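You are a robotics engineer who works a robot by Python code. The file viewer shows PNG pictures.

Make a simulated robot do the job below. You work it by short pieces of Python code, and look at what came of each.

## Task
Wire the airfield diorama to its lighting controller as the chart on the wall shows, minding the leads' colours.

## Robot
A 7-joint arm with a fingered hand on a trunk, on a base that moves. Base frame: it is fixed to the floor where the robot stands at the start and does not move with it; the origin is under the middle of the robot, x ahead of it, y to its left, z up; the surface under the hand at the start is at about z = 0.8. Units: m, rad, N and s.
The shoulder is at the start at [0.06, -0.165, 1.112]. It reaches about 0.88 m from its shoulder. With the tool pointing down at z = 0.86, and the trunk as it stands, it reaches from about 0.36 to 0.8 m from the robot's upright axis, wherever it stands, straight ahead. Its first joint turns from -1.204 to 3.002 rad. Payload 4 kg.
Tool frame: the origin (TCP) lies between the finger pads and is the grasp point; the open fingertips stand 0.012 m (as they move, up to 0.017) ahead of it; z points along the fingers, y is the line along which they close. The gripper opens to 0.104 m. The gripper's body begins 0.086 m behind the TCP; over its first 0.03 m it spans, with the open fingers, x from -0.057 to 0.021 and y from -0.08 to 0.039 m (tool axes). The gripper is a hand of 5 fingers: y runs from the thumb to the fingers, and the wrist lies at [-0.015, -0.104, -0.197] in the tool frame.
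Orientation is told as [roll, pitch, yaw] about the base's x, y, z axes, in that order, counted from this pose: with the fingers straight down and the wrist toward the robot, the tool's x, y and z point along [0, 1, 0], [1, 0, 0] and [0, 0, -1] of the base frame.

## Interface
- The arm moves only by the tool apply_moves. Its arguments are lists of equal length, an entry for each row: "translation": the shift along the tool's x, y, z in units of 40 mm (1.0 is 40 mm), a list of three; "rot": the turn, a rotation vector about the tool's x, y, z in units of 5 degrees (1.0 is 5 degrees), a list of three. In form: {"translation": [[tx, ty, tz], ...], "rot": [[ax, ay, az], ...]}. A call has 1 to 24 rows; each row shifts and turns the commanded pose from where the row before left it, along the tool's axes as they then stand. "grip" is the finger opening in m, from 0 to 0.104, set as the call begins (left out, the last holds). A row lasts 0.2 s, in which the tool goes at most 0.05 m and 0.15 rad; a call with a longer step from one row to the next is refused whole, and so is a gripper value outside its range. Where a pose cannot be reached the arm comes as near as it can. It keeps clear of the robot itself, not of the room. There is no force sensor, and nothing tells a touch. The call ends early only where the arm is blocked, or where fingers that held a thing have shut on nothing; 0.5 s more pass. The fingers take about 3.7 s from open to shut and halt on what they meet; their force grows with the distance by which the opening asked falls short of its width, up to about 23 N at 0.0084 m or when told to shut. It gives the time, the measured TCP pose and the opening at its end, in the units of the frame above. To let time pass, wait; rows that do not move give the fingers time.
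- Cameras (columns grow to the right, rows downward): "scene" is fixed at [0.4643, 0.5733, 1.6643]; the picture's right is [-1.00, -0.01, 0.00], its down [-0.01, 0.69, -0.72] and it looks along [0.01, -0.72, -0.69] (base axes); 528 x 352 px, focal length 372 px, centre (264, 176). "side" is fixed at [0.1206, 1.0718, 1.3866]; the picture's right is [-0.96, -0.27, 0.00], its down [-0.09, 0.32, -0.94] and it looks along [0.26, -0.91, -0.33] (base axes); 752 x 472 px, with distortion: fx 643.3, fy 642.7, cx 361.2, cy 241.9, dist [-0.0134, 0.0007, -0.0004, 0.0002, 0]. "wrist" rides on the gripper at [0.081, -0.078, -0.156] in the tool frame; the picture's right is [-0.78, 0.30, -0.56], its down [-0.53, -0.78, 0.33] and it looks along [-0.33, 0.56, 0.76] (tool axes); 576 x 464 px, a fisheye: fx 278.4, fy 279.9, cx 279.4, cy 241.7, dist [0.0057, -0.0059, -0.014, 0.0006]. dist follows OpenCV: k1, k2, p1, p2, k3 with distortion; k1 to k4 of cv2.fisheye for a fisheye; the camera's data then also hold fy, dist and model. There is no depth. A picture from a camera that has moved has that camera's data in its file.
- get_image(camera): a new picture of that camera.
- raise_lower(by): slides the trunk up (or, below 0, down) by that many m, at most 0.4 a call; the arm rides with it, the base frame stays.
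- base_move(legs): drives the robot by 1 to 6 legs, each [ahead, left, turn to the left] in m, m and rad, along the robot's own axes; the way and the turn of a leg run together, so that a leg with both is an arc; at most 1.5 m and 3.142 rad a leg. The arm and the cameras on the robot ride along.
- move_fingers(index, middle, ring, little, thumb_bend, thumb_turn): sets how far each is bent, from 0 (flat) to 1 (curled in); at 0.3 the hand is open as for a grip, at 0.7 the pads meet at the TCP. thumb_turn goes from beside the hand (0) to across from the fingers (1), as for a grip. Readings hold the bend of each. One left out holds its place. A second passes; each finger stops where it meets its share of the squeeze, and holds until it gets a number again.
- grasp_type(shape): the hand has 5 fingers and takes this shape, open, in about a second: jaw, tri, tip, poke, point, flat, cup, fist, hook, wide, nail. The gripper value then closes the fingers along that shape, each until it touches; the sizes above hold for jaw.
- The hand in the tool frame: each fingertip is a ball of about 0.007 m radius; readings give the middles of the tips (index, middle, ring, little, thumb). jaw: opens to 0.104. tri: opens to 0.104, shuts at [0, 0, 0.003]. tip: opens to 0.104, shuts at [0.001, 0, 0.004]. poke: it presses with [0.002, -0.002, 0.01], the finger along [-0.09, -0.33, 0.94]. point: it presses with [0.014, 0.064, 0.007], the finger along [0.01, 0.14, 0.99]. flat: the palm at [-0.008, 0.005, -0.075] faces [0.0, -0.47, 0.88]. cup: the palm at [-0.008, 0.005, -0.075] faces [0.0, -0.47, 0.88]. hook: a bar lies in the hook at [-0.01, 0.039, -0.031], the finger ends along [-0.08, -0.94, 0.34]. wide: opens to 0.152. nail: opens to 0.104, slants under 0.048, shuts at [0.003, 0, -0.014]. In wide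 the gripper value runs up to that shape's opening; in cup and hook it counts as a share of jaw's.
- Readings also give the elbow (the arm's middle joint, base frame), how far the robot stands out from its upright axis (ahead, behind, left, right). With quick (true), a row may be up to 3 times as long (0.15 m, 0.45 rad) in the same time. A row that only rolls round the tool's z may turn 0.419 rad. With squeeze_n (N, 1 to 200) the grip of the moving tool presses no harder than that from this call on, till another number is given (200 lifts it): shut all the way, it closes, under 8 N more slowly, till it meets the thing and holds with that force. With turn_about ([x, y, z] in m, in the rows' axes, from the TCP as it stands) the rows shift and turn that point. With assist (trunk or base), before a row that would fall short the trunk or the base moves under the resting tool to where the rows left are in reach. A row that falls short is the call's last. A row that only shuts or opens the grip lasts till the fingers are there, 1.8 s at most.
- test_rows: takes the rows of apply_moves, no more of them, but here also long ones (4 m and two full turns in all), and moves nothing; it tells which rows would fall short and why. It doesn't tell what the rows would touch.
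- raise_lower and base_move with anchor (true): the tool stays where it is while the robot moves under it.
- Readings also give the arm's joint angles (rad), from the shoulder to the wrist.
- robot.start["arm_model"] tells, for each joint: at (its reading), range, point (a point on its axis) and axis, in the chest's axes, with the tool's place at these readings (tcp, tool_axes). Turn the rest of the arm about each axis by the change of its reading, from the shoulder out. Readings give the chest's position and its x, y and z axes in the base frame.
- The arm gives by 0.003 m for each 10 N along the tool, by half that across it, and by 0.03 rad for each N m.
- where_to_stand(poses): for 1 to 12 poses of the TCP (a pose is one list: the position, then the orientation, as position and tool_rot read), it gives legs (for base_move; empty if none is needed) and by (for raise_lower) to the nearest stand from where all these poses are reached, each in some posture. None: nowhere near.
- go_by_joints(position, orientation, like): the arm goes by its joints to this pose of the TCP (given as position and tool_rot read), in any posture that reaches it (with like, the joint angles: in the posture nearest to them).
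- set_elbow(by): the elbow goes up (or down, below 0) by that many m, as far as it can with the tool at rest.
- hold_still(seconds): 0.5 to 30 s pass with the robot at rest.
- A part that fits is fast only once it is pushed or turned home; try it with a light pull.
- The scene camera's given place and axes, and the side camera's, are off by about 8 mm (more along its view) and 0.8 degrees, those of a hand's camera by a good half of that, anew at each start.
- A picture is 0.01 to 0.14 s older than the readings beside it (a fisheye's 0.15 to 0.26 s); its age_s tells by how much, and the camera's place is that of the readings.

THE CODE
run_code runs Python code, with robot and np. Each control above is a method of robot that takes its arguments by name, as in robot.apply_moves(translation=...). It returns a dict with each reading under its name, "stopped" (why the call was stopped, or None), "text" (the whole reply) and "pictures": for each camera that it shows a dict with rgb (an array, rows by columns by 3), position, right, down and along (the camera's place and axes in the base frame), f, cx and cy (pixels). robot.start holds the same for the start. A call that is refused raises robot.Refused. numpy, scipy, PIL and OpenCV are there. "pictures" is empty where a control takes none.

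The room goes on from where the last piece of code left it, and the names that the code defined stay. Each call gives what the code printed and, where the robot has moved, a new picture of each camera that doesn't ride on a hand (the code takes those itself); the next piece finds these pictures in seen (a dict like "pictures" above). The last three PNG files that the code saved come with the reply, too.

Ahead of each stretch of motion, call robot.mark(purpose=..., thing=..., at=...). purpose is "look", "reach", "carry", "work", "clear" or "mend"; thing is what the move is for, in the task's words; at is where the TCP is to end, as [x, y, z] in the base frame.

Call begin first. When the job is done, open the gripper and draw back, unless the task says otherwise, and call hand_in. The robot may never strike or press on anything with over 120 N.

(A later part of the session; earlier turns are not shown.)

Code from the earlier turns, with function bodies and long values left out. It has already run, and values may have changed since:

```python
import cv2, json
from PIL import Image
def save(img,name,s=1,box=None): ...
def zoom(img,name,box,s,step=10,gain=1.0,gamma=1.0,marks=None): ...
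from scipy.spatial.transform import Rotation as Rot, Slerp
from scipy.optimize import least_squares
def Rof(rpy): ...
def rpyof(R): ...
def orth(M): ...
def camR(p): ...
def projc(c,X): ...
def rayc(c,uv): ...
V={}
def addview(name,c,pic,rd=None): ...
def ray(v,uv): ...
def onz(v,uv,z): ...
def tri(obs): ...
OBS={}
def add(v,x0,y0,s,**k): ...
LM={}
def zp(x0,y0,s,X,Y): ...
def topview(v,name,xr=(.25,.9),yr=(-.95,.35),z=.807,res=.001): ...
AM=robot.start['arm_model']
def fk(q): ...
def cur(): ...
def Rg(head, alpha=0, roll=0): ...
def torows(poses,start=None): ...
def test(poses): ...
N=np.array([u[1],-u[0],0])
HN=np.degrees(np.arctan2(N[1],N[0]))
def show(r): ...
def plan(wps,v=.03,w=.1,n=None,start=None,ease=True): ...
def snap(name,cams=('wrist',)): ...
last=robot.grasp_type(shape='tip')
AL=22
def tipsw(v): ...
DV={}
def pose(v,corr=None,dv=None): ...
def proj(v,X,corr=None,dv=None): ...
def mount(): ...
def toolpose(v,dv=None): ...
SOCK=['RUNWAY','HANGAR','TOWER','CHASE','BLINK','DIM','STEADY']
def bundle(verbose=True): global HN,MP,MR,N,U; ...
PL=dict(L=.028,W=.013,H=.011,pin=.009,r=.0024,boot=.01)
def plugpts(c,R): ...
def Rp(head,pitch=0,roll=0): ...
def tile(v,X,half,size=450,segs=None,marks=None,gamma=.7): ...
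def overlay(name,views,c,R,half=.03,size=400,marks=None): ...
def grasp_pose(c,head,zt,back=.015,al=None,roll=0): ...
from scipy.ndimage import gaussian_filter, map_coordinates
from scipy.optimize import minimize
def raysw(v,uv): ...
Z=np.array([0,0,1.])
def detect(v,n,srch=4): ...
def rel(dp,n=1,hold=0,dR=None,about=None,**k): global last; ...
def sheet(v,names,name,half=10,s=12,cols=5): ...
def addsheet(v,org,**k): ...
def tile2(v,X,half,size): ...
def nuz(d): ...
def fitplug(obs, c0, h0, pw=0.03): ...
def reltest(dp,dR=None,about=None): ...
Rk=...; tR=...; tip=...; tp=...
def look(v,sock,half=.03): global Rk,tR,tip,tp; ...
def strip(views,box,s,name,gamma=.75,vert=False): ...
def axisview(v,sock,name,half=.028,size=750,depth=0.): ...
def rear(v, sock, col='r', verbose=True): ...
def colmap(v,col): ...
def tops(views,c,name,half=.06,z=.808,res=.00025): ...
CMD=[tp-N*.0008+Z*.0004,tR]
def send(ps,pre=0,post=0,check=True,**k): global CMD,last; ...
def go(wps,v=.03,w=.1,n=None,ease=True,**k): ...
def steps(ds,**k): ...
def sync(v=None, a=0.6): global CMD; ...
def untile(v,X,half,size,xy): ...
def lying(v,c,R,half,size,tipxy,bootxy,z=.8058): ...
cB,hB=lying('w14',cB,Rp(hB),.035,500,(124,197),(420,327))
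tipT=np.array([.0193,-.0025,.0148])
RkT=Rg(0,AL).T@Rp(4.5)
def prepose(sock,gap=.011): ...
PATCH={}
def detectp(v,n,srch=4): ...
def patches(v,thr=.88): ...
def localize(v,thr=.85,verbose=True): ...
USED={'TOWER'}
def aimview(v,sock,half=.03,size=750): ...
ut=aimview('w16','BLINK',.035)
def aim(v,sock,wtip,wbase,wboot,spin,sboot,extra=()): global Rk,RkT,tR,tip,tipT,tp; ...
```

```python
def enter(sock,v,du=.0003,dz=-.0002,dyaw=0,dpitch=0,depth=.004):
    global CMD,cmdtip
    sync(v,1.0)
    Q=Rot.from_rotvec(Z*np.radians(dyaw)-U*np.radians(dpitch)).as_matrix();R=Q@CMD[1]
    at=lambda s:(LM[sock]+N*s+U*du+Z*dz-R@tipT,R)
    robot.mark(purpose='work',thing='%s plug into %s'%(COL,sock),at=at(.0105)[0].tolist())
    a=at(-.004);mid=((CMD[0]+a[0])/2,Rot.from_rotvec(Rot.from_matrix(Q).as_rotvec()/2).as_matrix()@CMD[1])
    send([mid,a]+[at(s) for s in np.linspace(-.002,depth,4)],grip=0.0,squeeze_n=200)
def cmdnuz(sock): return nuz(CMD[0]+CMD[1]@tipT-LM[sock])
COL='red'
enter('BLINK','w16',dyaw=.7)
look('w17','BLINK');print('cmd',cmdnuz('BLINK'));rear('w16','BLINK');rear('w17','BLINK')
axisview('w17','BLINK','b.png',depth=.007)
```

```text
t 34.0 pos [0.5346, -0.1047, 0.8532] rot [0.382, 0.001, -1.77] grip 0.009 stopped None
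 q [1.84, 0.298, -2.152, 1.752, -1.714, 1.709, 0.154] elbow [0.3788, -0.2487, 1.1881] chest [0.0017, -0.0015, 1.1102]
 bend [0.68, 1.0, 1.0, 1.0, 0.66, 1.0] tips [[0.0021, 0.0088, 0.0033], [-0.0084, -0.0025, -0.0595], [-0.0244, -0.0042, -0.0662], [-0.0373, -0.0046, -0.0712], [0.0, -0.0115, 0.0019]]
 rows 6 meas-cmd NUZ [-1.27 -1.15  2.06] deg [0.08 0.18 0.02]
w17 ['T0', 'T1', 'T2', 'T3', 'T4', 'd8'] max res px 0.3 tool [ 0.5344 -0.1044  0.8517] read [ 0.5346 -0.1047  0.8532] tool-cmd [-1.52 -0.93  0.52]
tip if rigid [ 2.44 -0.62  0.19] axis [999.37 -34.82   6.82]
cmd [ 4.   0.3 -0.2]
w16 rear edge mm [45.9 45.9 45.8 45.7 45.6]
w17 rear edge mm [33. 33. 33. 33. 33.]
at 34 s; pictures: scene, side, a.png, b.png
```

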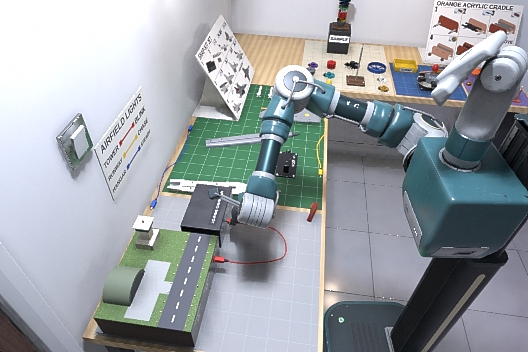

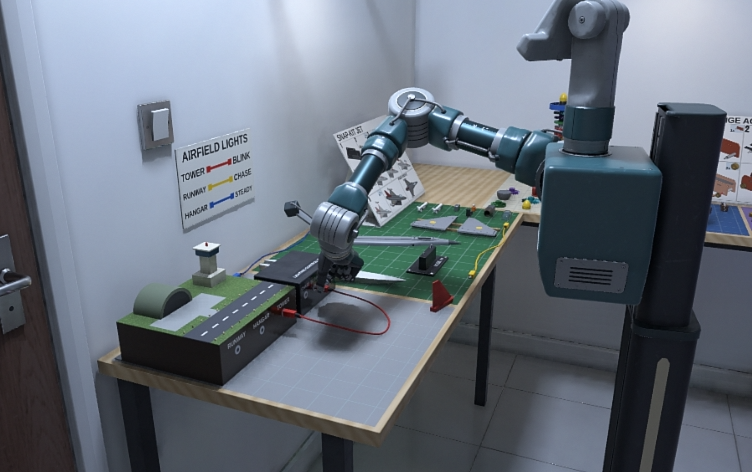

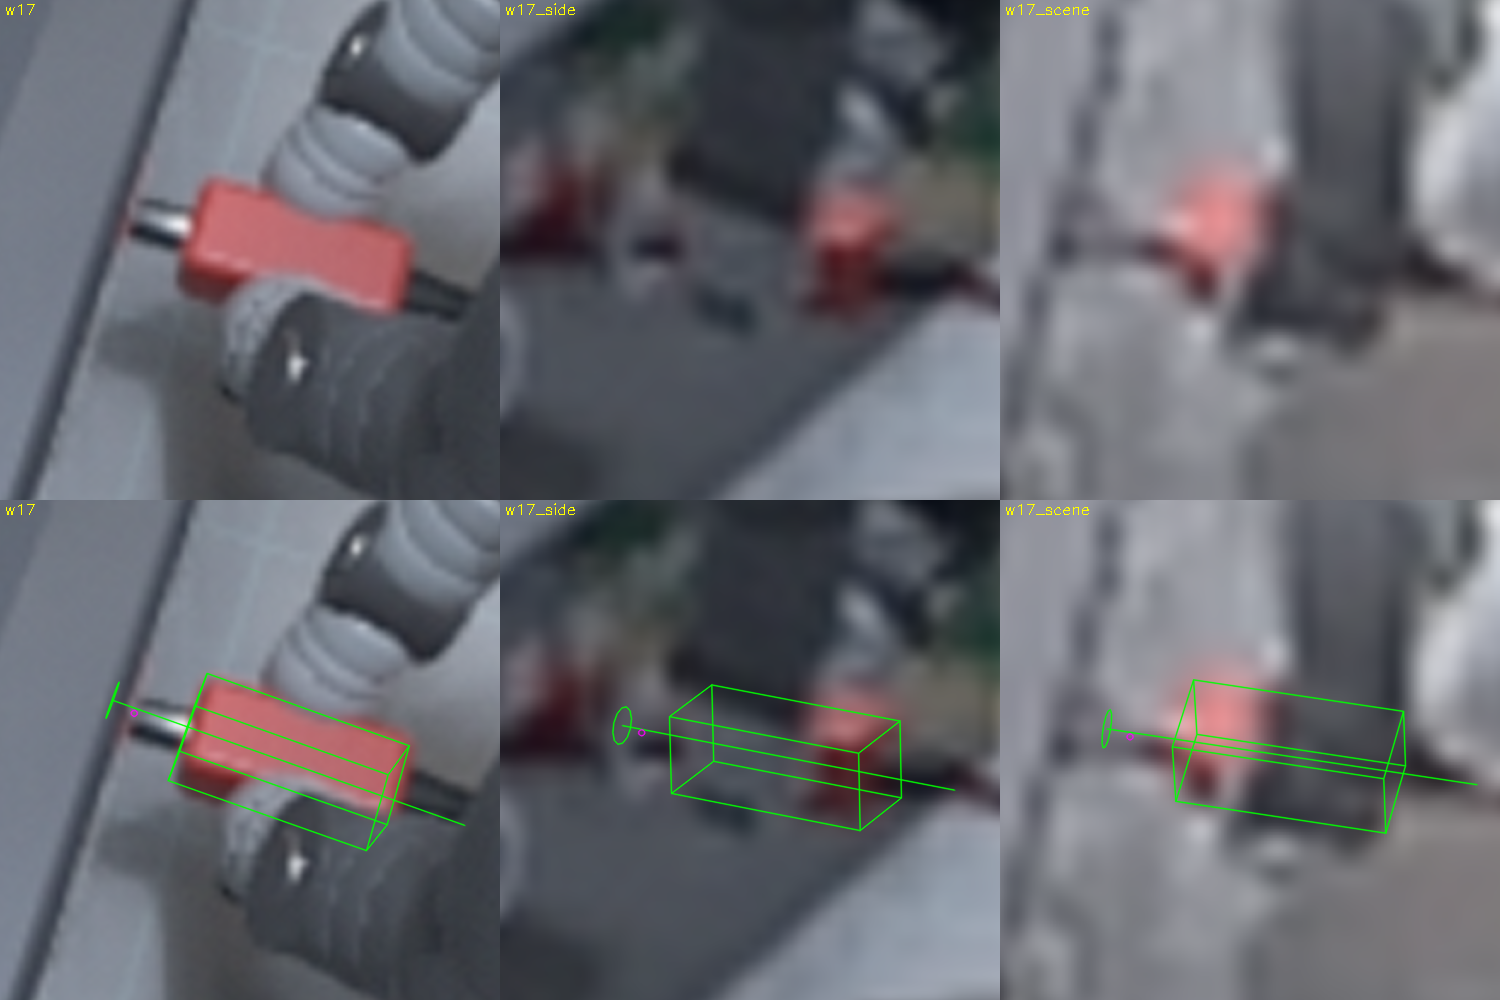

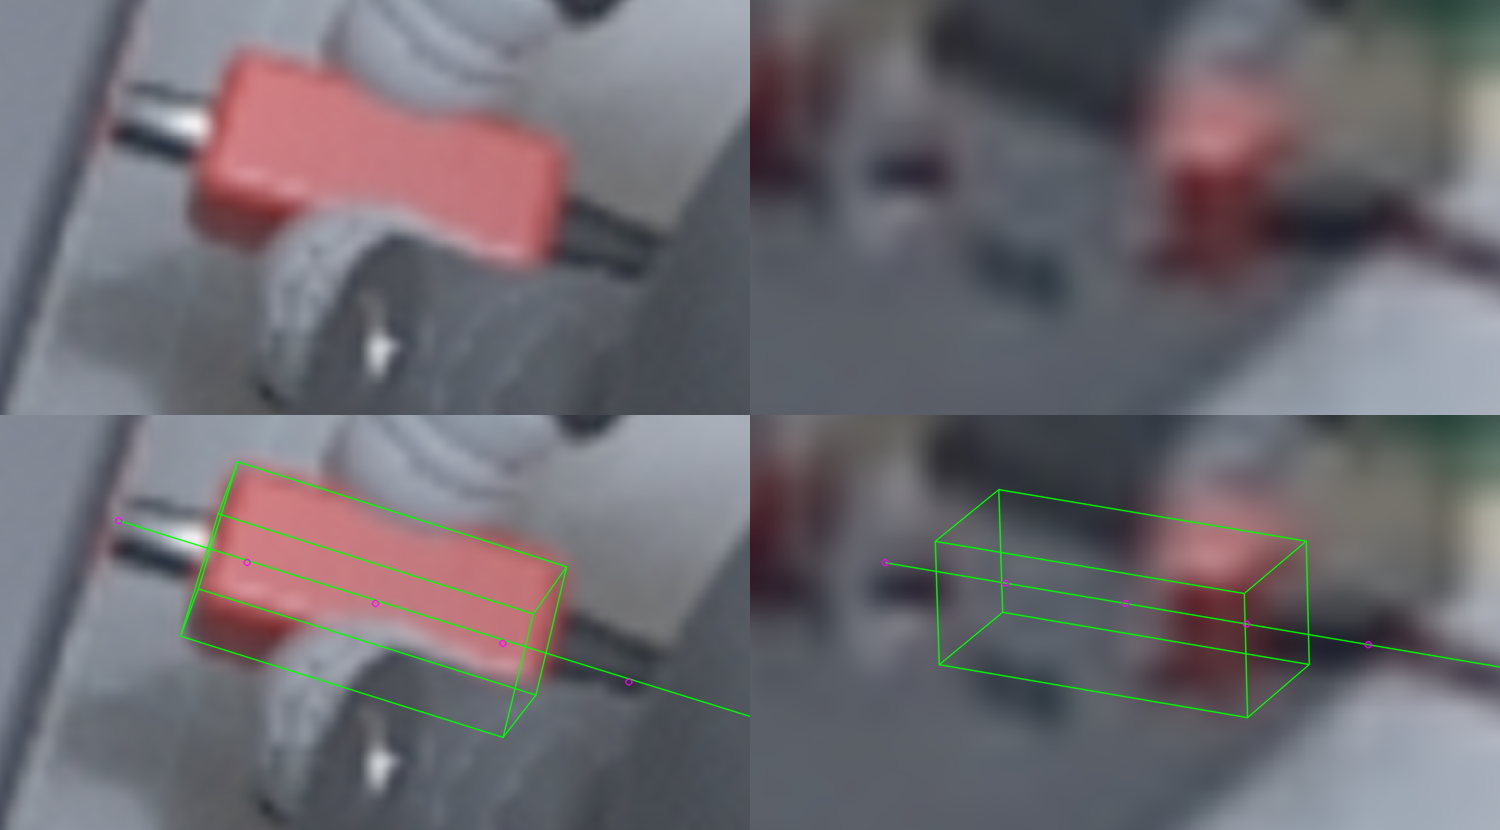

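```python
def press(du,dz,total=.0115):
    ds=[N*.001+U*du/2+Z*dz/2,N*.0015+U*du/2+Z*dz/2]+[N*(total-.0025)/5-Z*.0002]*5
    steps(ds)
press(.0007,-.0011)
look('w18','BLINK');print('cmd',cmdnuz('BLINK'));rear('w18','BLINK')
axisview('w18','BLINK','a.png',depth=.0)
```

```text
t 35.8 pos [0.5412, -0.1051, 0.8507] rot [0.38, -0.001, -1.77] grip 0.0069 stopped None
 q [1.829, 0.29, -2.154, 1.71, -1.721, 1.7, 0.122] elbow [0.3799, -0.2467, 1.1837] chest [0.0002, -0.0008, 1.1111]
 bend [0.67, 1.0, 1.0, 1.0, 0.66, 1.0] tips [[0.0008, 0.0105, 0.004], [-0.0084, -0.0025, -0.0595], [-0.0244, -0.0042, -0.0662], [-0.0373, -0.0046, -0.0712], [-0.0009, -0.0105, 0.0015]]
 rows 7 meas-cmd NUZ [-6.18 -1.39  1.66] deg [-0.01  0.32  0.02]
w18 ['T0', 'T1', 'T2', 'T3', 'T4', 'd8'] max res px 0.25 tool [ 0.543  -0.105   0.8501] read [ 0.5412 -0.1051  0.8507] tool-cmd [-4.41 -1.05  1.01]
tip if rigid [11.05 -0.07 -1.44] axis [999.36 -35.24   6.09]
cmd [15.5  1.  -2.3]
w18 rear edge mm [25.6 25.8 25.9 25.9 25.9]
at 36 s; pictures: scene, side, a.png
```

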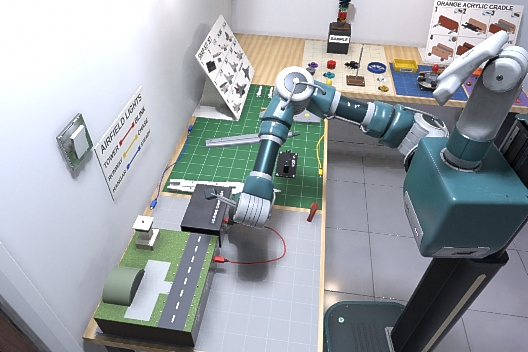

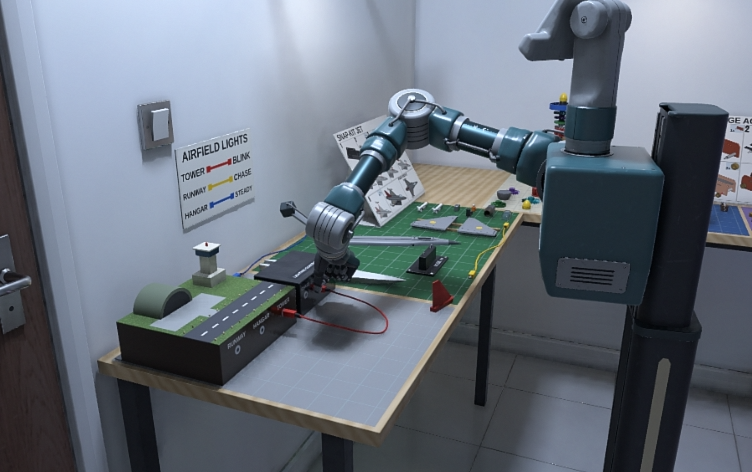

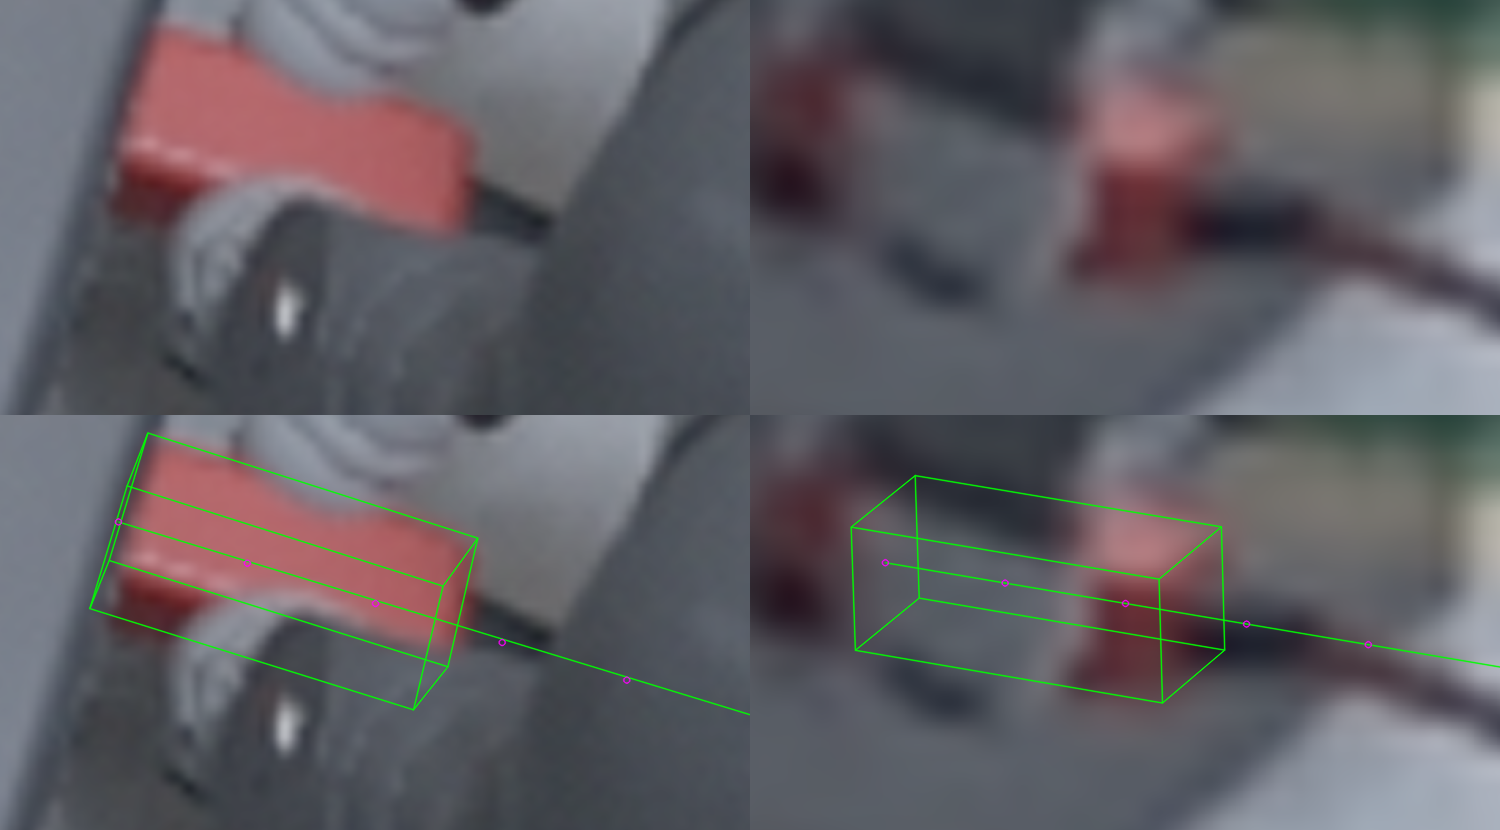

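```python
def pull(sock,to=.009,z=-.001):
    c=cmdnuz(sock)*1e-3;d=N*(to-c[0]);e=Z*(z-c[2]);steps([d*.5+e*.6,d*.33+e*.4,d*.17])
pull('BLINK')
look('w19','BLINK');print('cmd',cmdnuz('BLINK'));rear('w19','BLINK');USED.add('BLINK')
cY=onz('w14',zp(0,0,2,404,392),.8058);hY=83;print(cY)
overlay('a.png',['w14','w16','w19_side'],cY,Rp(hY),half=.035,size=500)
topview('w19_scene','b.png',xr=(.15,.9),z=.805)
gp=grasp_pose(cY,hY,.8082,back=.0145)
up=CMD[0]-N*.015+Z*.035
path=[(up,CMD[1]),([.42,-.24,.95],Rg(35,AL)),(gp[0]+Z*.08,gp[1]),gp]
test(path)
for ro in(0,-25,-45): test(path+[([.275,-.36,1.05],Rg(83,AL,ro/2)),([.28,-.36,1.26],Rg(83,AL,ro)),([.35,.02,1.26],Rg(83,AL,ro))])
print(Rg(83,AL,-25))
```

```text
t 36.7 pos [0.5418, -0.104, 0.8518] rot [0.385, -0.003, -1.77] grip 0.0069 stopped None
 q [1.833, 0.291, -2.152, 1.724, -1.721, 1.705, 0.136] elbow [0.3792, -0.2486, 1.1837] chest [0.0026, -0.0015, 1.1113]
 bend [0.68, 1.0, 1.0, 1.0, 0.66, 1.0] tips [[0.0008, 0.0105, 0.004], [-0.0084, -0.0025, -0.0595], [-0.0244, -0.0042, -0.0662], [-0.0373, -0.0046, -0.0712], [0.0019, -0.0108, 0.002]]
 rows 3 meas-cmd NUZ [ 0.78 -0.22  1.46] deg [-0.18  0.06  0.02]
w19 ['T0', 'T1', 'T2', 'T3', 'T4', 'd8'] max res px 0.24 tool [ 0.5422 -0.1048  0.8503] read [ 0.5418 -0.104   0.8518] tool-cmd [ 1.24 -0.92 -0.03]
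tip if rigid [10.23  0.07 -1.08] axis [999.35 -34.53  10.04]
cmd [ 9.  1. -1.]
w19 rear edge mm [25.9 25.9 26.  26.  25.9]
[ 0.2543 -0.3481  0.8058]
would fall short: row 2, 3, 4 (row 2: joint 4 at its end (1 is at the shoulder); short by 0.02 m and 0.087 rad; another posture of the arm reaches the last pose; with assist the robot looks for a place from which the rows are in reach)
fingertips at the last pose, as now bent (base frame): [[0.265, -0.364, 0.806], [0.248, -0.394, 0.861], [0.244, -0.412, 0.861], [0.242, -0.425, 0.861], [0.244, -0.362, 0.807]]
would fall short: row 2, 3, 4, 5, 6 (row 2: joint 4 at its end (1 is at the shoulder); short by 0.02 m and 0.087 rad; another posture of the arm reaches the last pose; with assist the robot looks for a place from which the rows are in reach)
fingertips at the last pose, as now bent (base frame): [[0.359, 0.019, 1.255], [0.342, -0.011, 1.31], [0.338, -0.029, 1.31], [0.336, -0.042, 1.31], [0.338, 0.021, 1.257]]
would fall short: row 2, 3, 4, 5, 6, 7 (row 2: joint 4 at its end (1 is at the shoulder); short by 0.02 m and 0.087 rad; the last pose is in reach with the trunk moved by -0.05 m; with assist the robot looks for a place from which the rows are in reach)
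fingertips at the last pose, as now bent (base frame): [[0.36, 0.019, 1.26], [0.321, -0.009, 1.304], [0.317, -0.027, 1.303], [0.315, -0.04, 1.303], [0.34, 0.021, 1.252]]
would fall short: row 2, 3, 4, 5, 6, 7 (row 2: joint 4 at its end (1 is at the shoulder); short by 0.02 m and 0.087 rad; the last pose is in reach with the trunk moved by -0.15 m; with assist the robot looks for a place from which the rows are in reach)
fingertips at the last pose, as now bent (base frame): [[0.358, 0.019, 1.263], [0.307, -0.007, 1.293], [0.303, -0.025, 1.291], [0.301, -0.038, 1.291], [0.342, 0.02, 1.25]]
[[-0.0441  0.8996  0.4346]
 [ 0.9396 -0.1105  0.3241]
 [ 0.3395  0.4226 -0.8403]]
at 37 s; pictures: scene, side, a.png, b.png
```

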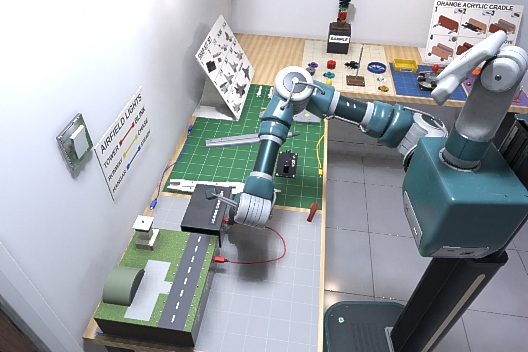

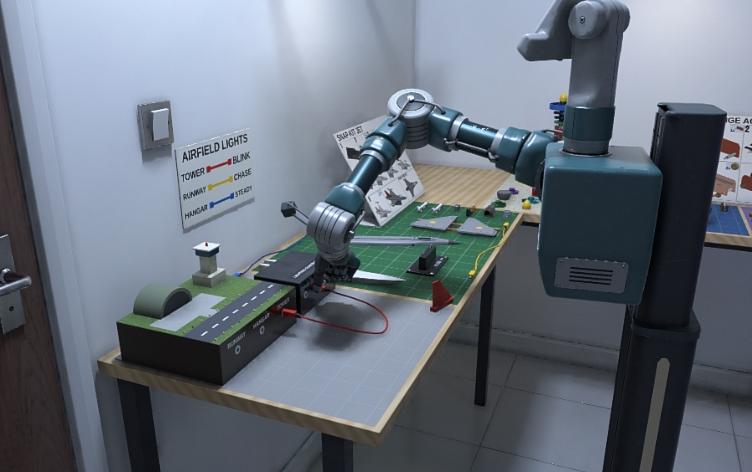

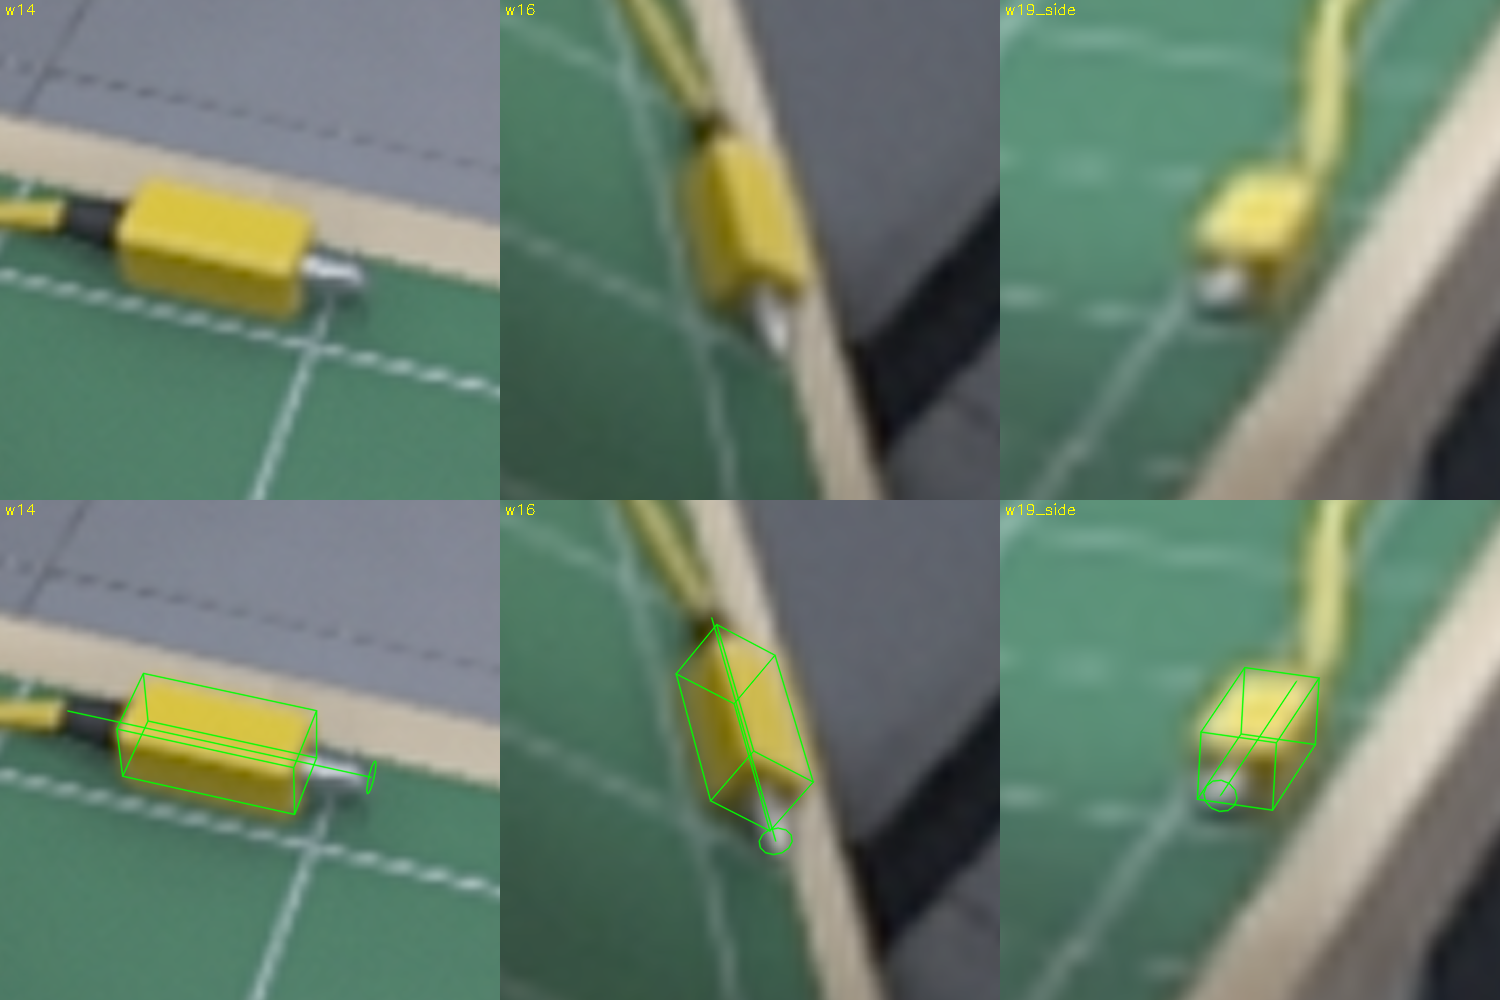

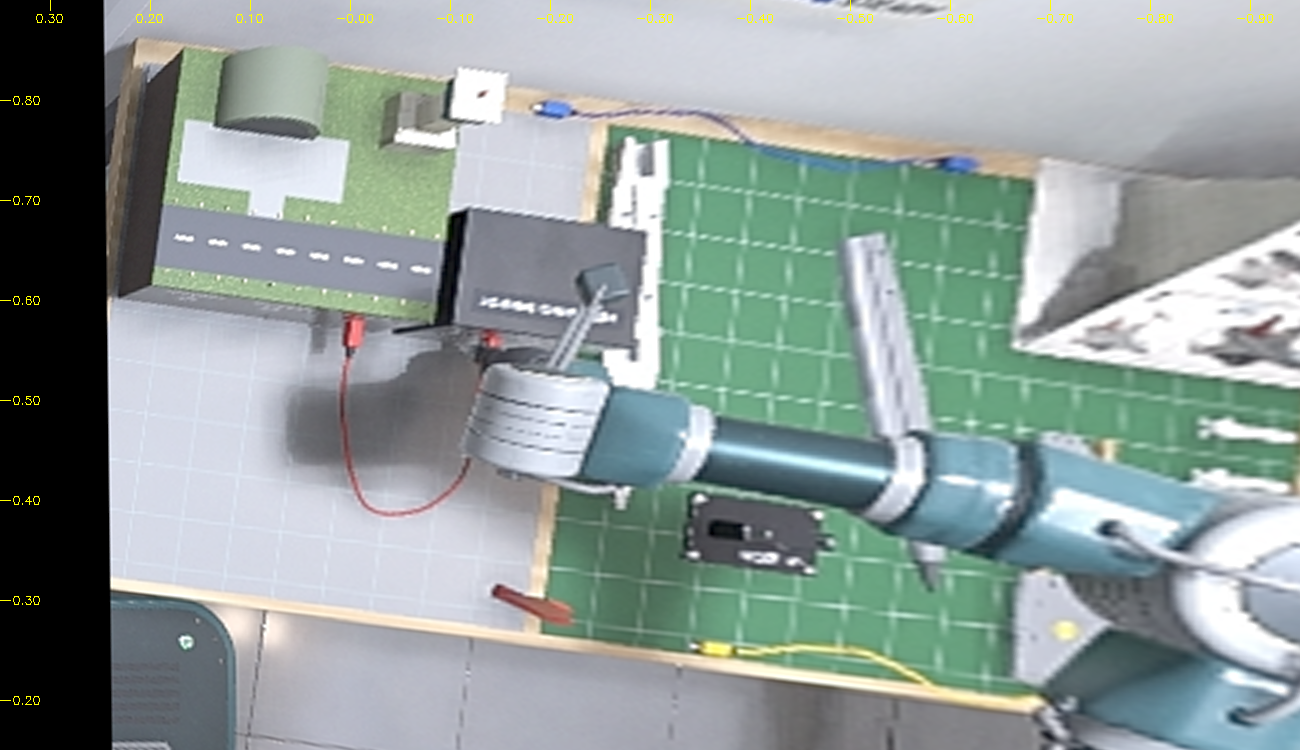

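```python
def ttest(path,label=''):
    # path: (p,R,trunk offset); a trunk move is mimicked by shifting the target
    ps=[(np.array(p)-Z*dz,R) for p,R,dz in path];T,W=torows(ps,tuple(CMD))
    try: print(label,robot.test_rows(translation=T,rot=W)['text'].split('\nfingertips')[0][:230])
    except robot.Refused as e: print(label,'refused',e)
RNG=np.array(AM['range'])
def ik(p,R,q0,chest=np.array([.003,-.002,1.111])):
    def f(q):
        a,B,_=fk(q);m=np.minimum(q-RNG[:,0],RNG[:,1]-q)
        return np.r_[(a+chest-p)*300,Rot.from_matrix(B@R.T).as_rotvec()*60,np.maximum(0,.4-m)*1.5,(q-q0)*.4]
    s=least_squares(f,np.clip(q0,RNG[:,0]+1e-3,RNG[:,1]-1e-3),bounds=(RNG[:,0],RNG[:,1]),max_nfev=40);return s.x,np.linalg.norm(s.fun[:3])/.3,np.degrees(np.linalg.norm(s.fun[3:6])/60)
def sim(path,n=4,base=(0,0)):
    q=np.array(last['joint angles']);p0,Rs=CMD;d0=0;ch=np.array(last['chest position'])+np.r_[base,0]
    for p,R,dz in path:
        sl=Slerp([0,1],Rot.from_matrix([Rs,R]))
        for t in np.linspace(0,1,n+1)[1:]: q,e,a=ik(p0+(np.array(p)-p0)*t,sl(t).as_matrix(),q,ch+Z*(d0+(dz-d0)*t))
        print(np.round(p,3),dz,q.round(2),'err %.1f %.1f'%(e,a),'elbow',(fk(q)[2][3]+ch+Z*dz).round(2),'wrist',(fk(q)[2][5]+ch+Z*dz).round(2));p0,Rs,d0=np.array(p),R,dz
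cYB=tri({'w16':zp(0,0,2,824,165),'side':zp(290,190,5,1081,176)});print(cYB,onz('side',zp(290,190,5,1081,176),.806),onz('w16',zp(0,0,2,824,165),.806))
print('A');pa=[(up,CMD[1],0),(up+Z*.15,CMD[1],.15),([.42,-.24,.97],Rg(35,AL),.15),(gp[0]+Z*.06,gp[1],.15),(gp[0],gp[1],.15),(gp[0]+Z*.15,gp[1],.3),([.27,-.45,1.08],Rg(83,AL),.3),([.28,-.50,1.18],Rg(83,AL),.3),([.3,-.5,1.26],Rg(83,AL),.3),([.45,-.3,1.27],Rg(83,AL),.3),([.37,.02,1.26],Rg(83,AL),.3)]
sim(pa);ttest(pa,'A')
print('B');pb=[(up,CMD[1],0),([.35,-.5,.95],Rg(-60,AL),0),([.2,-.76,.812],Rg(-97,AL),0),([.2,-.76,1.06],Rg(-97,AL),.25),([.28,-.55,1.26],Rg(-50,AL),.25),([.45,-.3,1.27],Rg(20,AL),.25),([.37,.02,1.26],Rg(70,AL),.25)]
sim(pb);ttest(pb,'B')
```

```text
[ 0.1989 -0.7629  0.8068] [ 0.1989 -0.7638  0.806 ] [ 0.1967 -0.7675  0.806 ]
A
[ 0.526 -0.102  0.885] 0 [ 1.97  0.27 -2.21  1.79 -1.6   1.66  0.15] err 0.0 0.0 elbow [ 0.37 -0.24  1.23] wrist [0.46 0.02 1.06]
[ 0.526 -0.102  1.035] 0.15 [ 1.97  0.27 -2.21  1.79 -1.6   1.66  0.15] err 0.0 0.0 elbow [ 0.37 -0.24  1.38] wrist [0.46 0.02 1.21]
[ 0.42 -0.24  0.97] 0.15 [ 1.68  1.26 -2.2   2.46 -2.7   1.44 -0.61] err 0.0 0.0 elbow [ 0.18 -0.48  1.26] wrist [ 0.29 -0.2   1.15]
[ 0.254 -0.364  0.872] 0.15 [ 1.16  1.98 -2.15  2.13 -2.49 -0.04 -2.12] err 0.0 0.0 elbow [-0.06 -0.48  1.3 ] wrist [ 0.14 -0.44  1.05]
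[ 0.254 -0.364  0.812] 0.15 [ 1.53  1.9  -2.57  1.98 -1.97 -0.08 -2.71] err 0.3 0.1 elbow [-0.04 -0.49  1.25] wrist [ 0.14 -0.44  0.99]
[ 0.254 -0.364  0.962] 0.3 [ 1.53  1.9  -2.57  1.98 -1.95 -0.08 -2.72] err 0.2 0.1 elbow [-0.04 -0.49  1.4 ] wrist [ 0.14 -0.44  1.14]
[ 0.27 -0.45  1.08] 0.3 [ 0.39  2.04 -1.48  1.95 -2.47 -0.39 -1.88] err 0.0 0.0 elbow [ 0.01 -0.48  1.54] wrist [ 0.16 -0.52  1.26]
[ 0.28 -0.5   1.18] 0.3 [ 0.11  2.28 -1.27  1.86 -2.48 -0.67 -1.66] err 0.0 0.0 elbow [ 0.04 -0.43  1.62] wrist [ 0.17 -0.57  1.36]
[ 0.3  -0.5   1.26] 0.3 [ 0.08  2.46 -1.18  1.85 -2.53 -0.79 -1.46] err 0.0 0.0 elbow [ 0.05 -0.39  1.66] wrist [ 0.19 -0.57  1.44]
[ 0.45 -0.3   1.27] 0.3 [-0.12  2.49 -0.44  2.15 -2.51 -0.18 -1.05] err 0.0 0.0 elbow [ 0.11 -0.38  1.67] wrist [ 0.34 -0.37  1.45]
[0.37 0.02 1.26] 0.3 [-0.93  2.57  1.11  2.51 -2.07  1.12 -0.79] err 8.4 2.4 elbow [ 0.3  -0.33  1.58] wrist [ 0.27 -0.05  1.44]
A would fall short: row 4, 5, 6, 7, 8, 9, 10, 11 (row 4: joint 3, 4, 5 at its end (1 is at the shoulder); short by 0.183 m and 0.663 rad; the last pose is in reach with the trunk moved by -0.1 m; with assist the robot looks for a pl
B
[ 0.526 -0.102  0.885] 0 [ 1.97  0.27 -2.21  1.79 -1.6   1.66  0.15] err 0.0 0.0 elbow [ 0.37 -0.24  1.23] wrist [0.46 0.02 1.06]
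[ 0.35 -0.5   0.95] 0 [ 2.45  1.36 -2.57  1.91 -1.82  2.01  0.01] err 29.9 2.0 elbow [ 0.13 -0.49  1.17] wrist [ 0.42 -0.37  1.11]
[ 0.2   -0.76   0.812] 0 [ 1.41  1.58 -1.86  1.04 -1.9   1.67 -0.25] err 0.0 0.0 elbow [ 0.08 -0.5   1.1 ] wrist [ 0.31 -0.69  0.99]
[ 0.2  -0.76  1.06] 0.25 [ 1.4   1.57 -1.86  1.04 -1.89  1.67 -0.25] err 0.0 0.0 elbow [ 0.08 -0.5   1.35] wrist [ 0.31 -0.69  1.24]
[ 0.28 -0.55  1.26] 0.25 [ 0.39  2.19 -0.58  2.12 -1.71  1.65 -0.31] err 0.0 0.0 elbow [ 0.   -0.45  1.54] wrist [ 0.3  -0.42  1.44]
[ 0.45 -0.3   1.27] 0.25 [-0.17  2.18  0.26  2.35 -1.85  1.3  -0.72] err 0.0 0.0 elbow [ 0.11 -0.44  1.55] wrist [ 0.33 -0.23  1.45]
[0.37 0.02 1.26] 0.25 [-1.12  2.57  1.52  2.51 -1.89  1.56 -0.7 ] err 1.4 0.4 elbow [ 0.33 -0.33  1.49] wrist [ 0.24 -0.03  1.44]
B would fall short: row 2, 3, 4, 5, 6, 7 (row 2: joint 3, 6 at its end (1 is at the shoulder); short by 0.055 m and 0.105 rad; the last pose is in reach with the trunk moved by -0.05 m; with assist the robot looks for a place from w
at 37 s; pictures: scene, side
```

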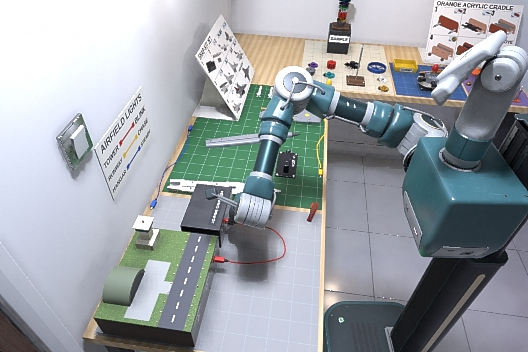

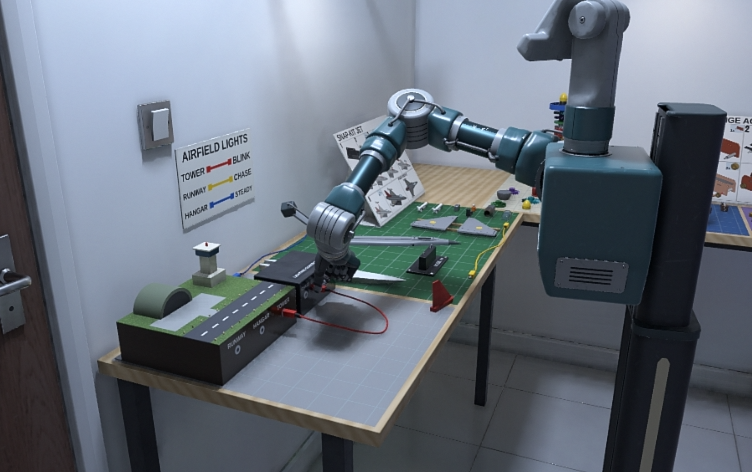

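```python
cb=tri({'w16':zp(0,0,2,110,347),'w12':zp(0,0,2,247,222),'w4':zp(0,0,2,260,201),'scene':zp(130,110,6,141,562)});print(cb,cb@N,cb@U)
hb=82;cU=cb+Rp(hb)[:,0]*.0128
overlay('a.png',['w16','w12','w13','scene'],cU,Rp(hb),half=.06,size=400)
zoom(V['w19']['rgb'],'b.png',(0,30,260,290),4,step=20,gamma=.8)
zoom(V['side']['rgb'],'c.png',(30,90,270,400),4,step=20,gamma=.7)
for n,a,b in[('PIP',(198,313),(226,543)),('DIP',(215,470),(245,651)),('mid DIP',(425,367),(415,537)),('thumb IP',(604,497),(603,665))]:
    X=tri({'w1_side':zp(320,280,11,*a),'w1_scene':zp(250,230,13,*b)});p,R=toolpose('w1');print(n,R.T@(X-p))
for a,b in [((138,352),(255,120)),((325,103),(478,53)),((215,561),(279,366))]:
    X=tri({'scene':zp(60,60,4,*a),'side':zp(90,110,3,*b)});print('chart',X,X@N)
X=tri({'scene':zp(60,60,4,215,561),'side':zp(90,110,3,281,366),'w1':zp(0,0,2,855,112),'w0':zp(0,0,2,642,330)});print('chart BL',X,X@N)
X=tri({'side':zp(90,110,3,494,265),'w1':zp(0,0,2,1063,265),'w2':zp(0,0,2,1083,228)});print('chart BR',X,X@N)
print('table back',onz('scene',zp(80,205,6,17,797),.7995)@N,onz('side',zp(90,235,6,42,755),.7995)@N,'front',LM['tcorner']@N)
```

```text
[ 0.7908 -0.2028  0.806 ] 0.8105306576054561 -0.09770701071418701
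PIP [ 0.0123  0.0371 -0.0337]
DIP [ 0.0097  0.0317 -0.0092]
mid DIP [-0.002   0.0031 -0.0302]
thumb IP [ 0.0097 -0.0337 -0.0163]
chart [ 0.8362 -0.073   1.1317] 0.8385839999429587
chart [ 0.7979 -0.347   1.1348] 0.8363669956087967
chart [ 0.84   -0.0781  0.9539] 0.8430362388401602
chart BL [ 0.8349 -0.0691  0.9607] 0.8367421890978445
chart BR [ 0.7914 -0.3364  0.9637] 0.8285777927443886
table back 0.8280097404952587 0.8285292374486143 front 0.27709474997858363
at 37 s; pictures: a.png, b.png, c.png
```

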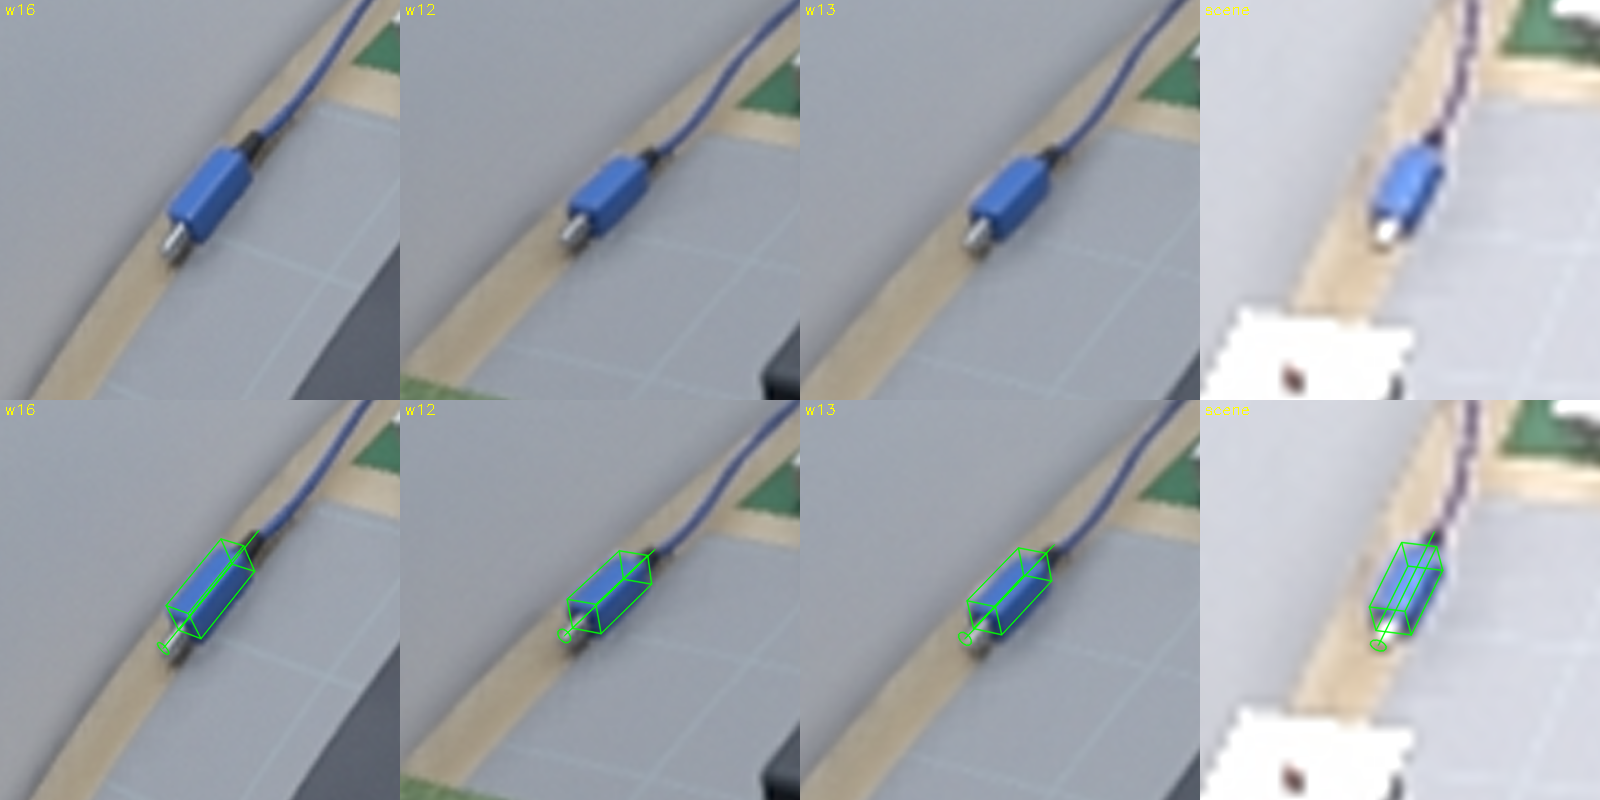

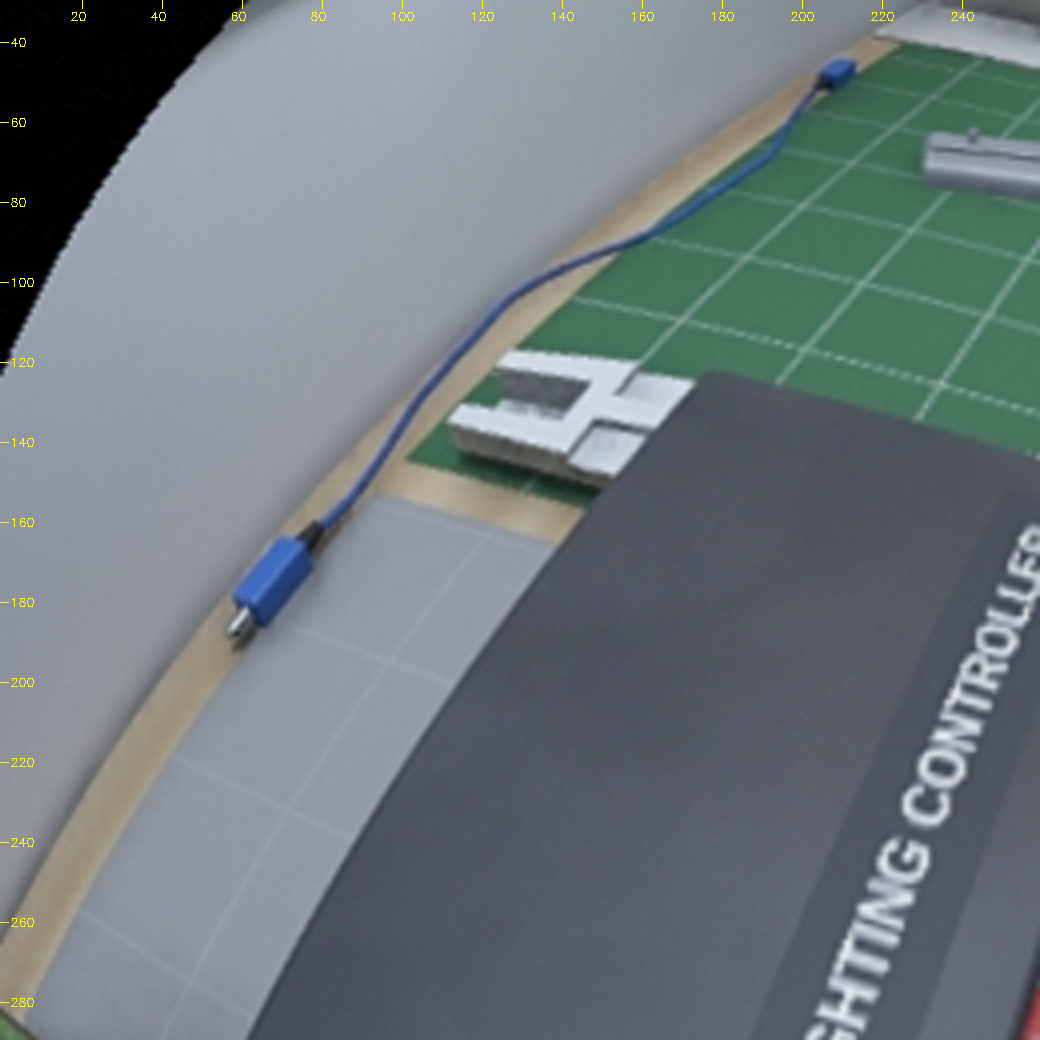

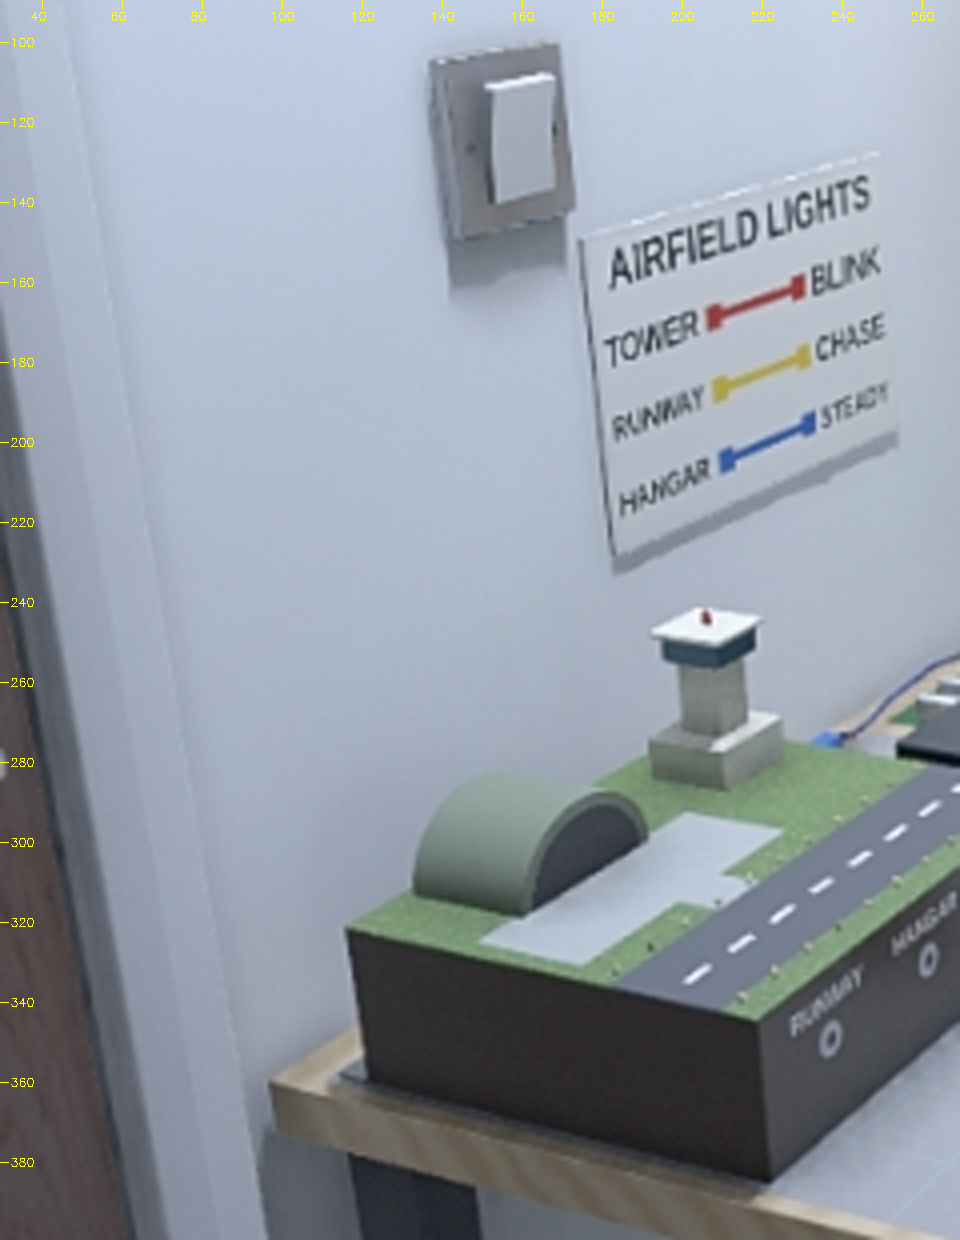

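```python
def wallview(v,n,ur=(.06,-.25),zr=(1.15,.94),res=.001):
    a,b=np.meshgrid(np.arange(ur[0],ur[1],-res),np.arange(zr[0],zr[1],-res));Q=N*n+a.reshape(-1,1)*U+b.reshape(-1,1)*Z
    uv=proj(v,Q).astype(np.float32);return cv2.remap(np.ascontiguousarray(V[v]['rgb']),uv[:,0].reshape(a.shape),uv[:,1].reshape(a.shape),cv2.INTER_LINEAR).astype(float).mean(2)
def ncc(a,b):
    a=gaussian_filter(a,2.5)-gaussian_filter(a,12);b=gaussian_filter(b,2.5)-gaussian_filter(b,12);return (a*b).sum()/np.sqrt((a*a).sum()*(b*b).sum())
ns=np.arange(.82,.85,.001)
for va,vb,ur,zr in[('side','w0',(.03,-.1),(1.13,1.05)),('side','w1',(.03,-.2),(1.04,.97)),('scene','w1',(.03,-.2),(1.04,.97)),('scene','w0',(.03,-.1),(1.13,1.05))]:
    sc=[ncc(wallview(va,n,ur,zr),wallview(vb,n,ur,zr)) for n in ns];print(va,vb,ns[np.argmax(sc)].round(4),round(max(sc),2))
# fuselage tail
for a,b in[((448,416),(221,463)),((506,350),(240,416))]:
    X=tri({'w19':zp(0,30,4,*a),'scene':zp(130,110,6,*b)});print('tail',X,X@N,X@U)
# open-hand finger joints from the start pictures
zoom(V['side']['rgb'],'a.png',(290,80,400,190),8,gamma=.6)
zoom(V['scene']['rgb'],'b.png',(215,125,305,195),12,gamma=.6)
```

```text
side w0 0.832 0.97
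side w1 0.832 0.99
scene w1 0.833 0.96
scene w0 0.833 0.97
tail [ 0.7604 -0.2675  0.8158] 0.7888091077878548 -0.16584051463913455
tail [ 0.7564 -0.3009  0.8184] 0.7891847438260894 -0.199443972780488
at 37 s; pictures: a.png, b.png
```

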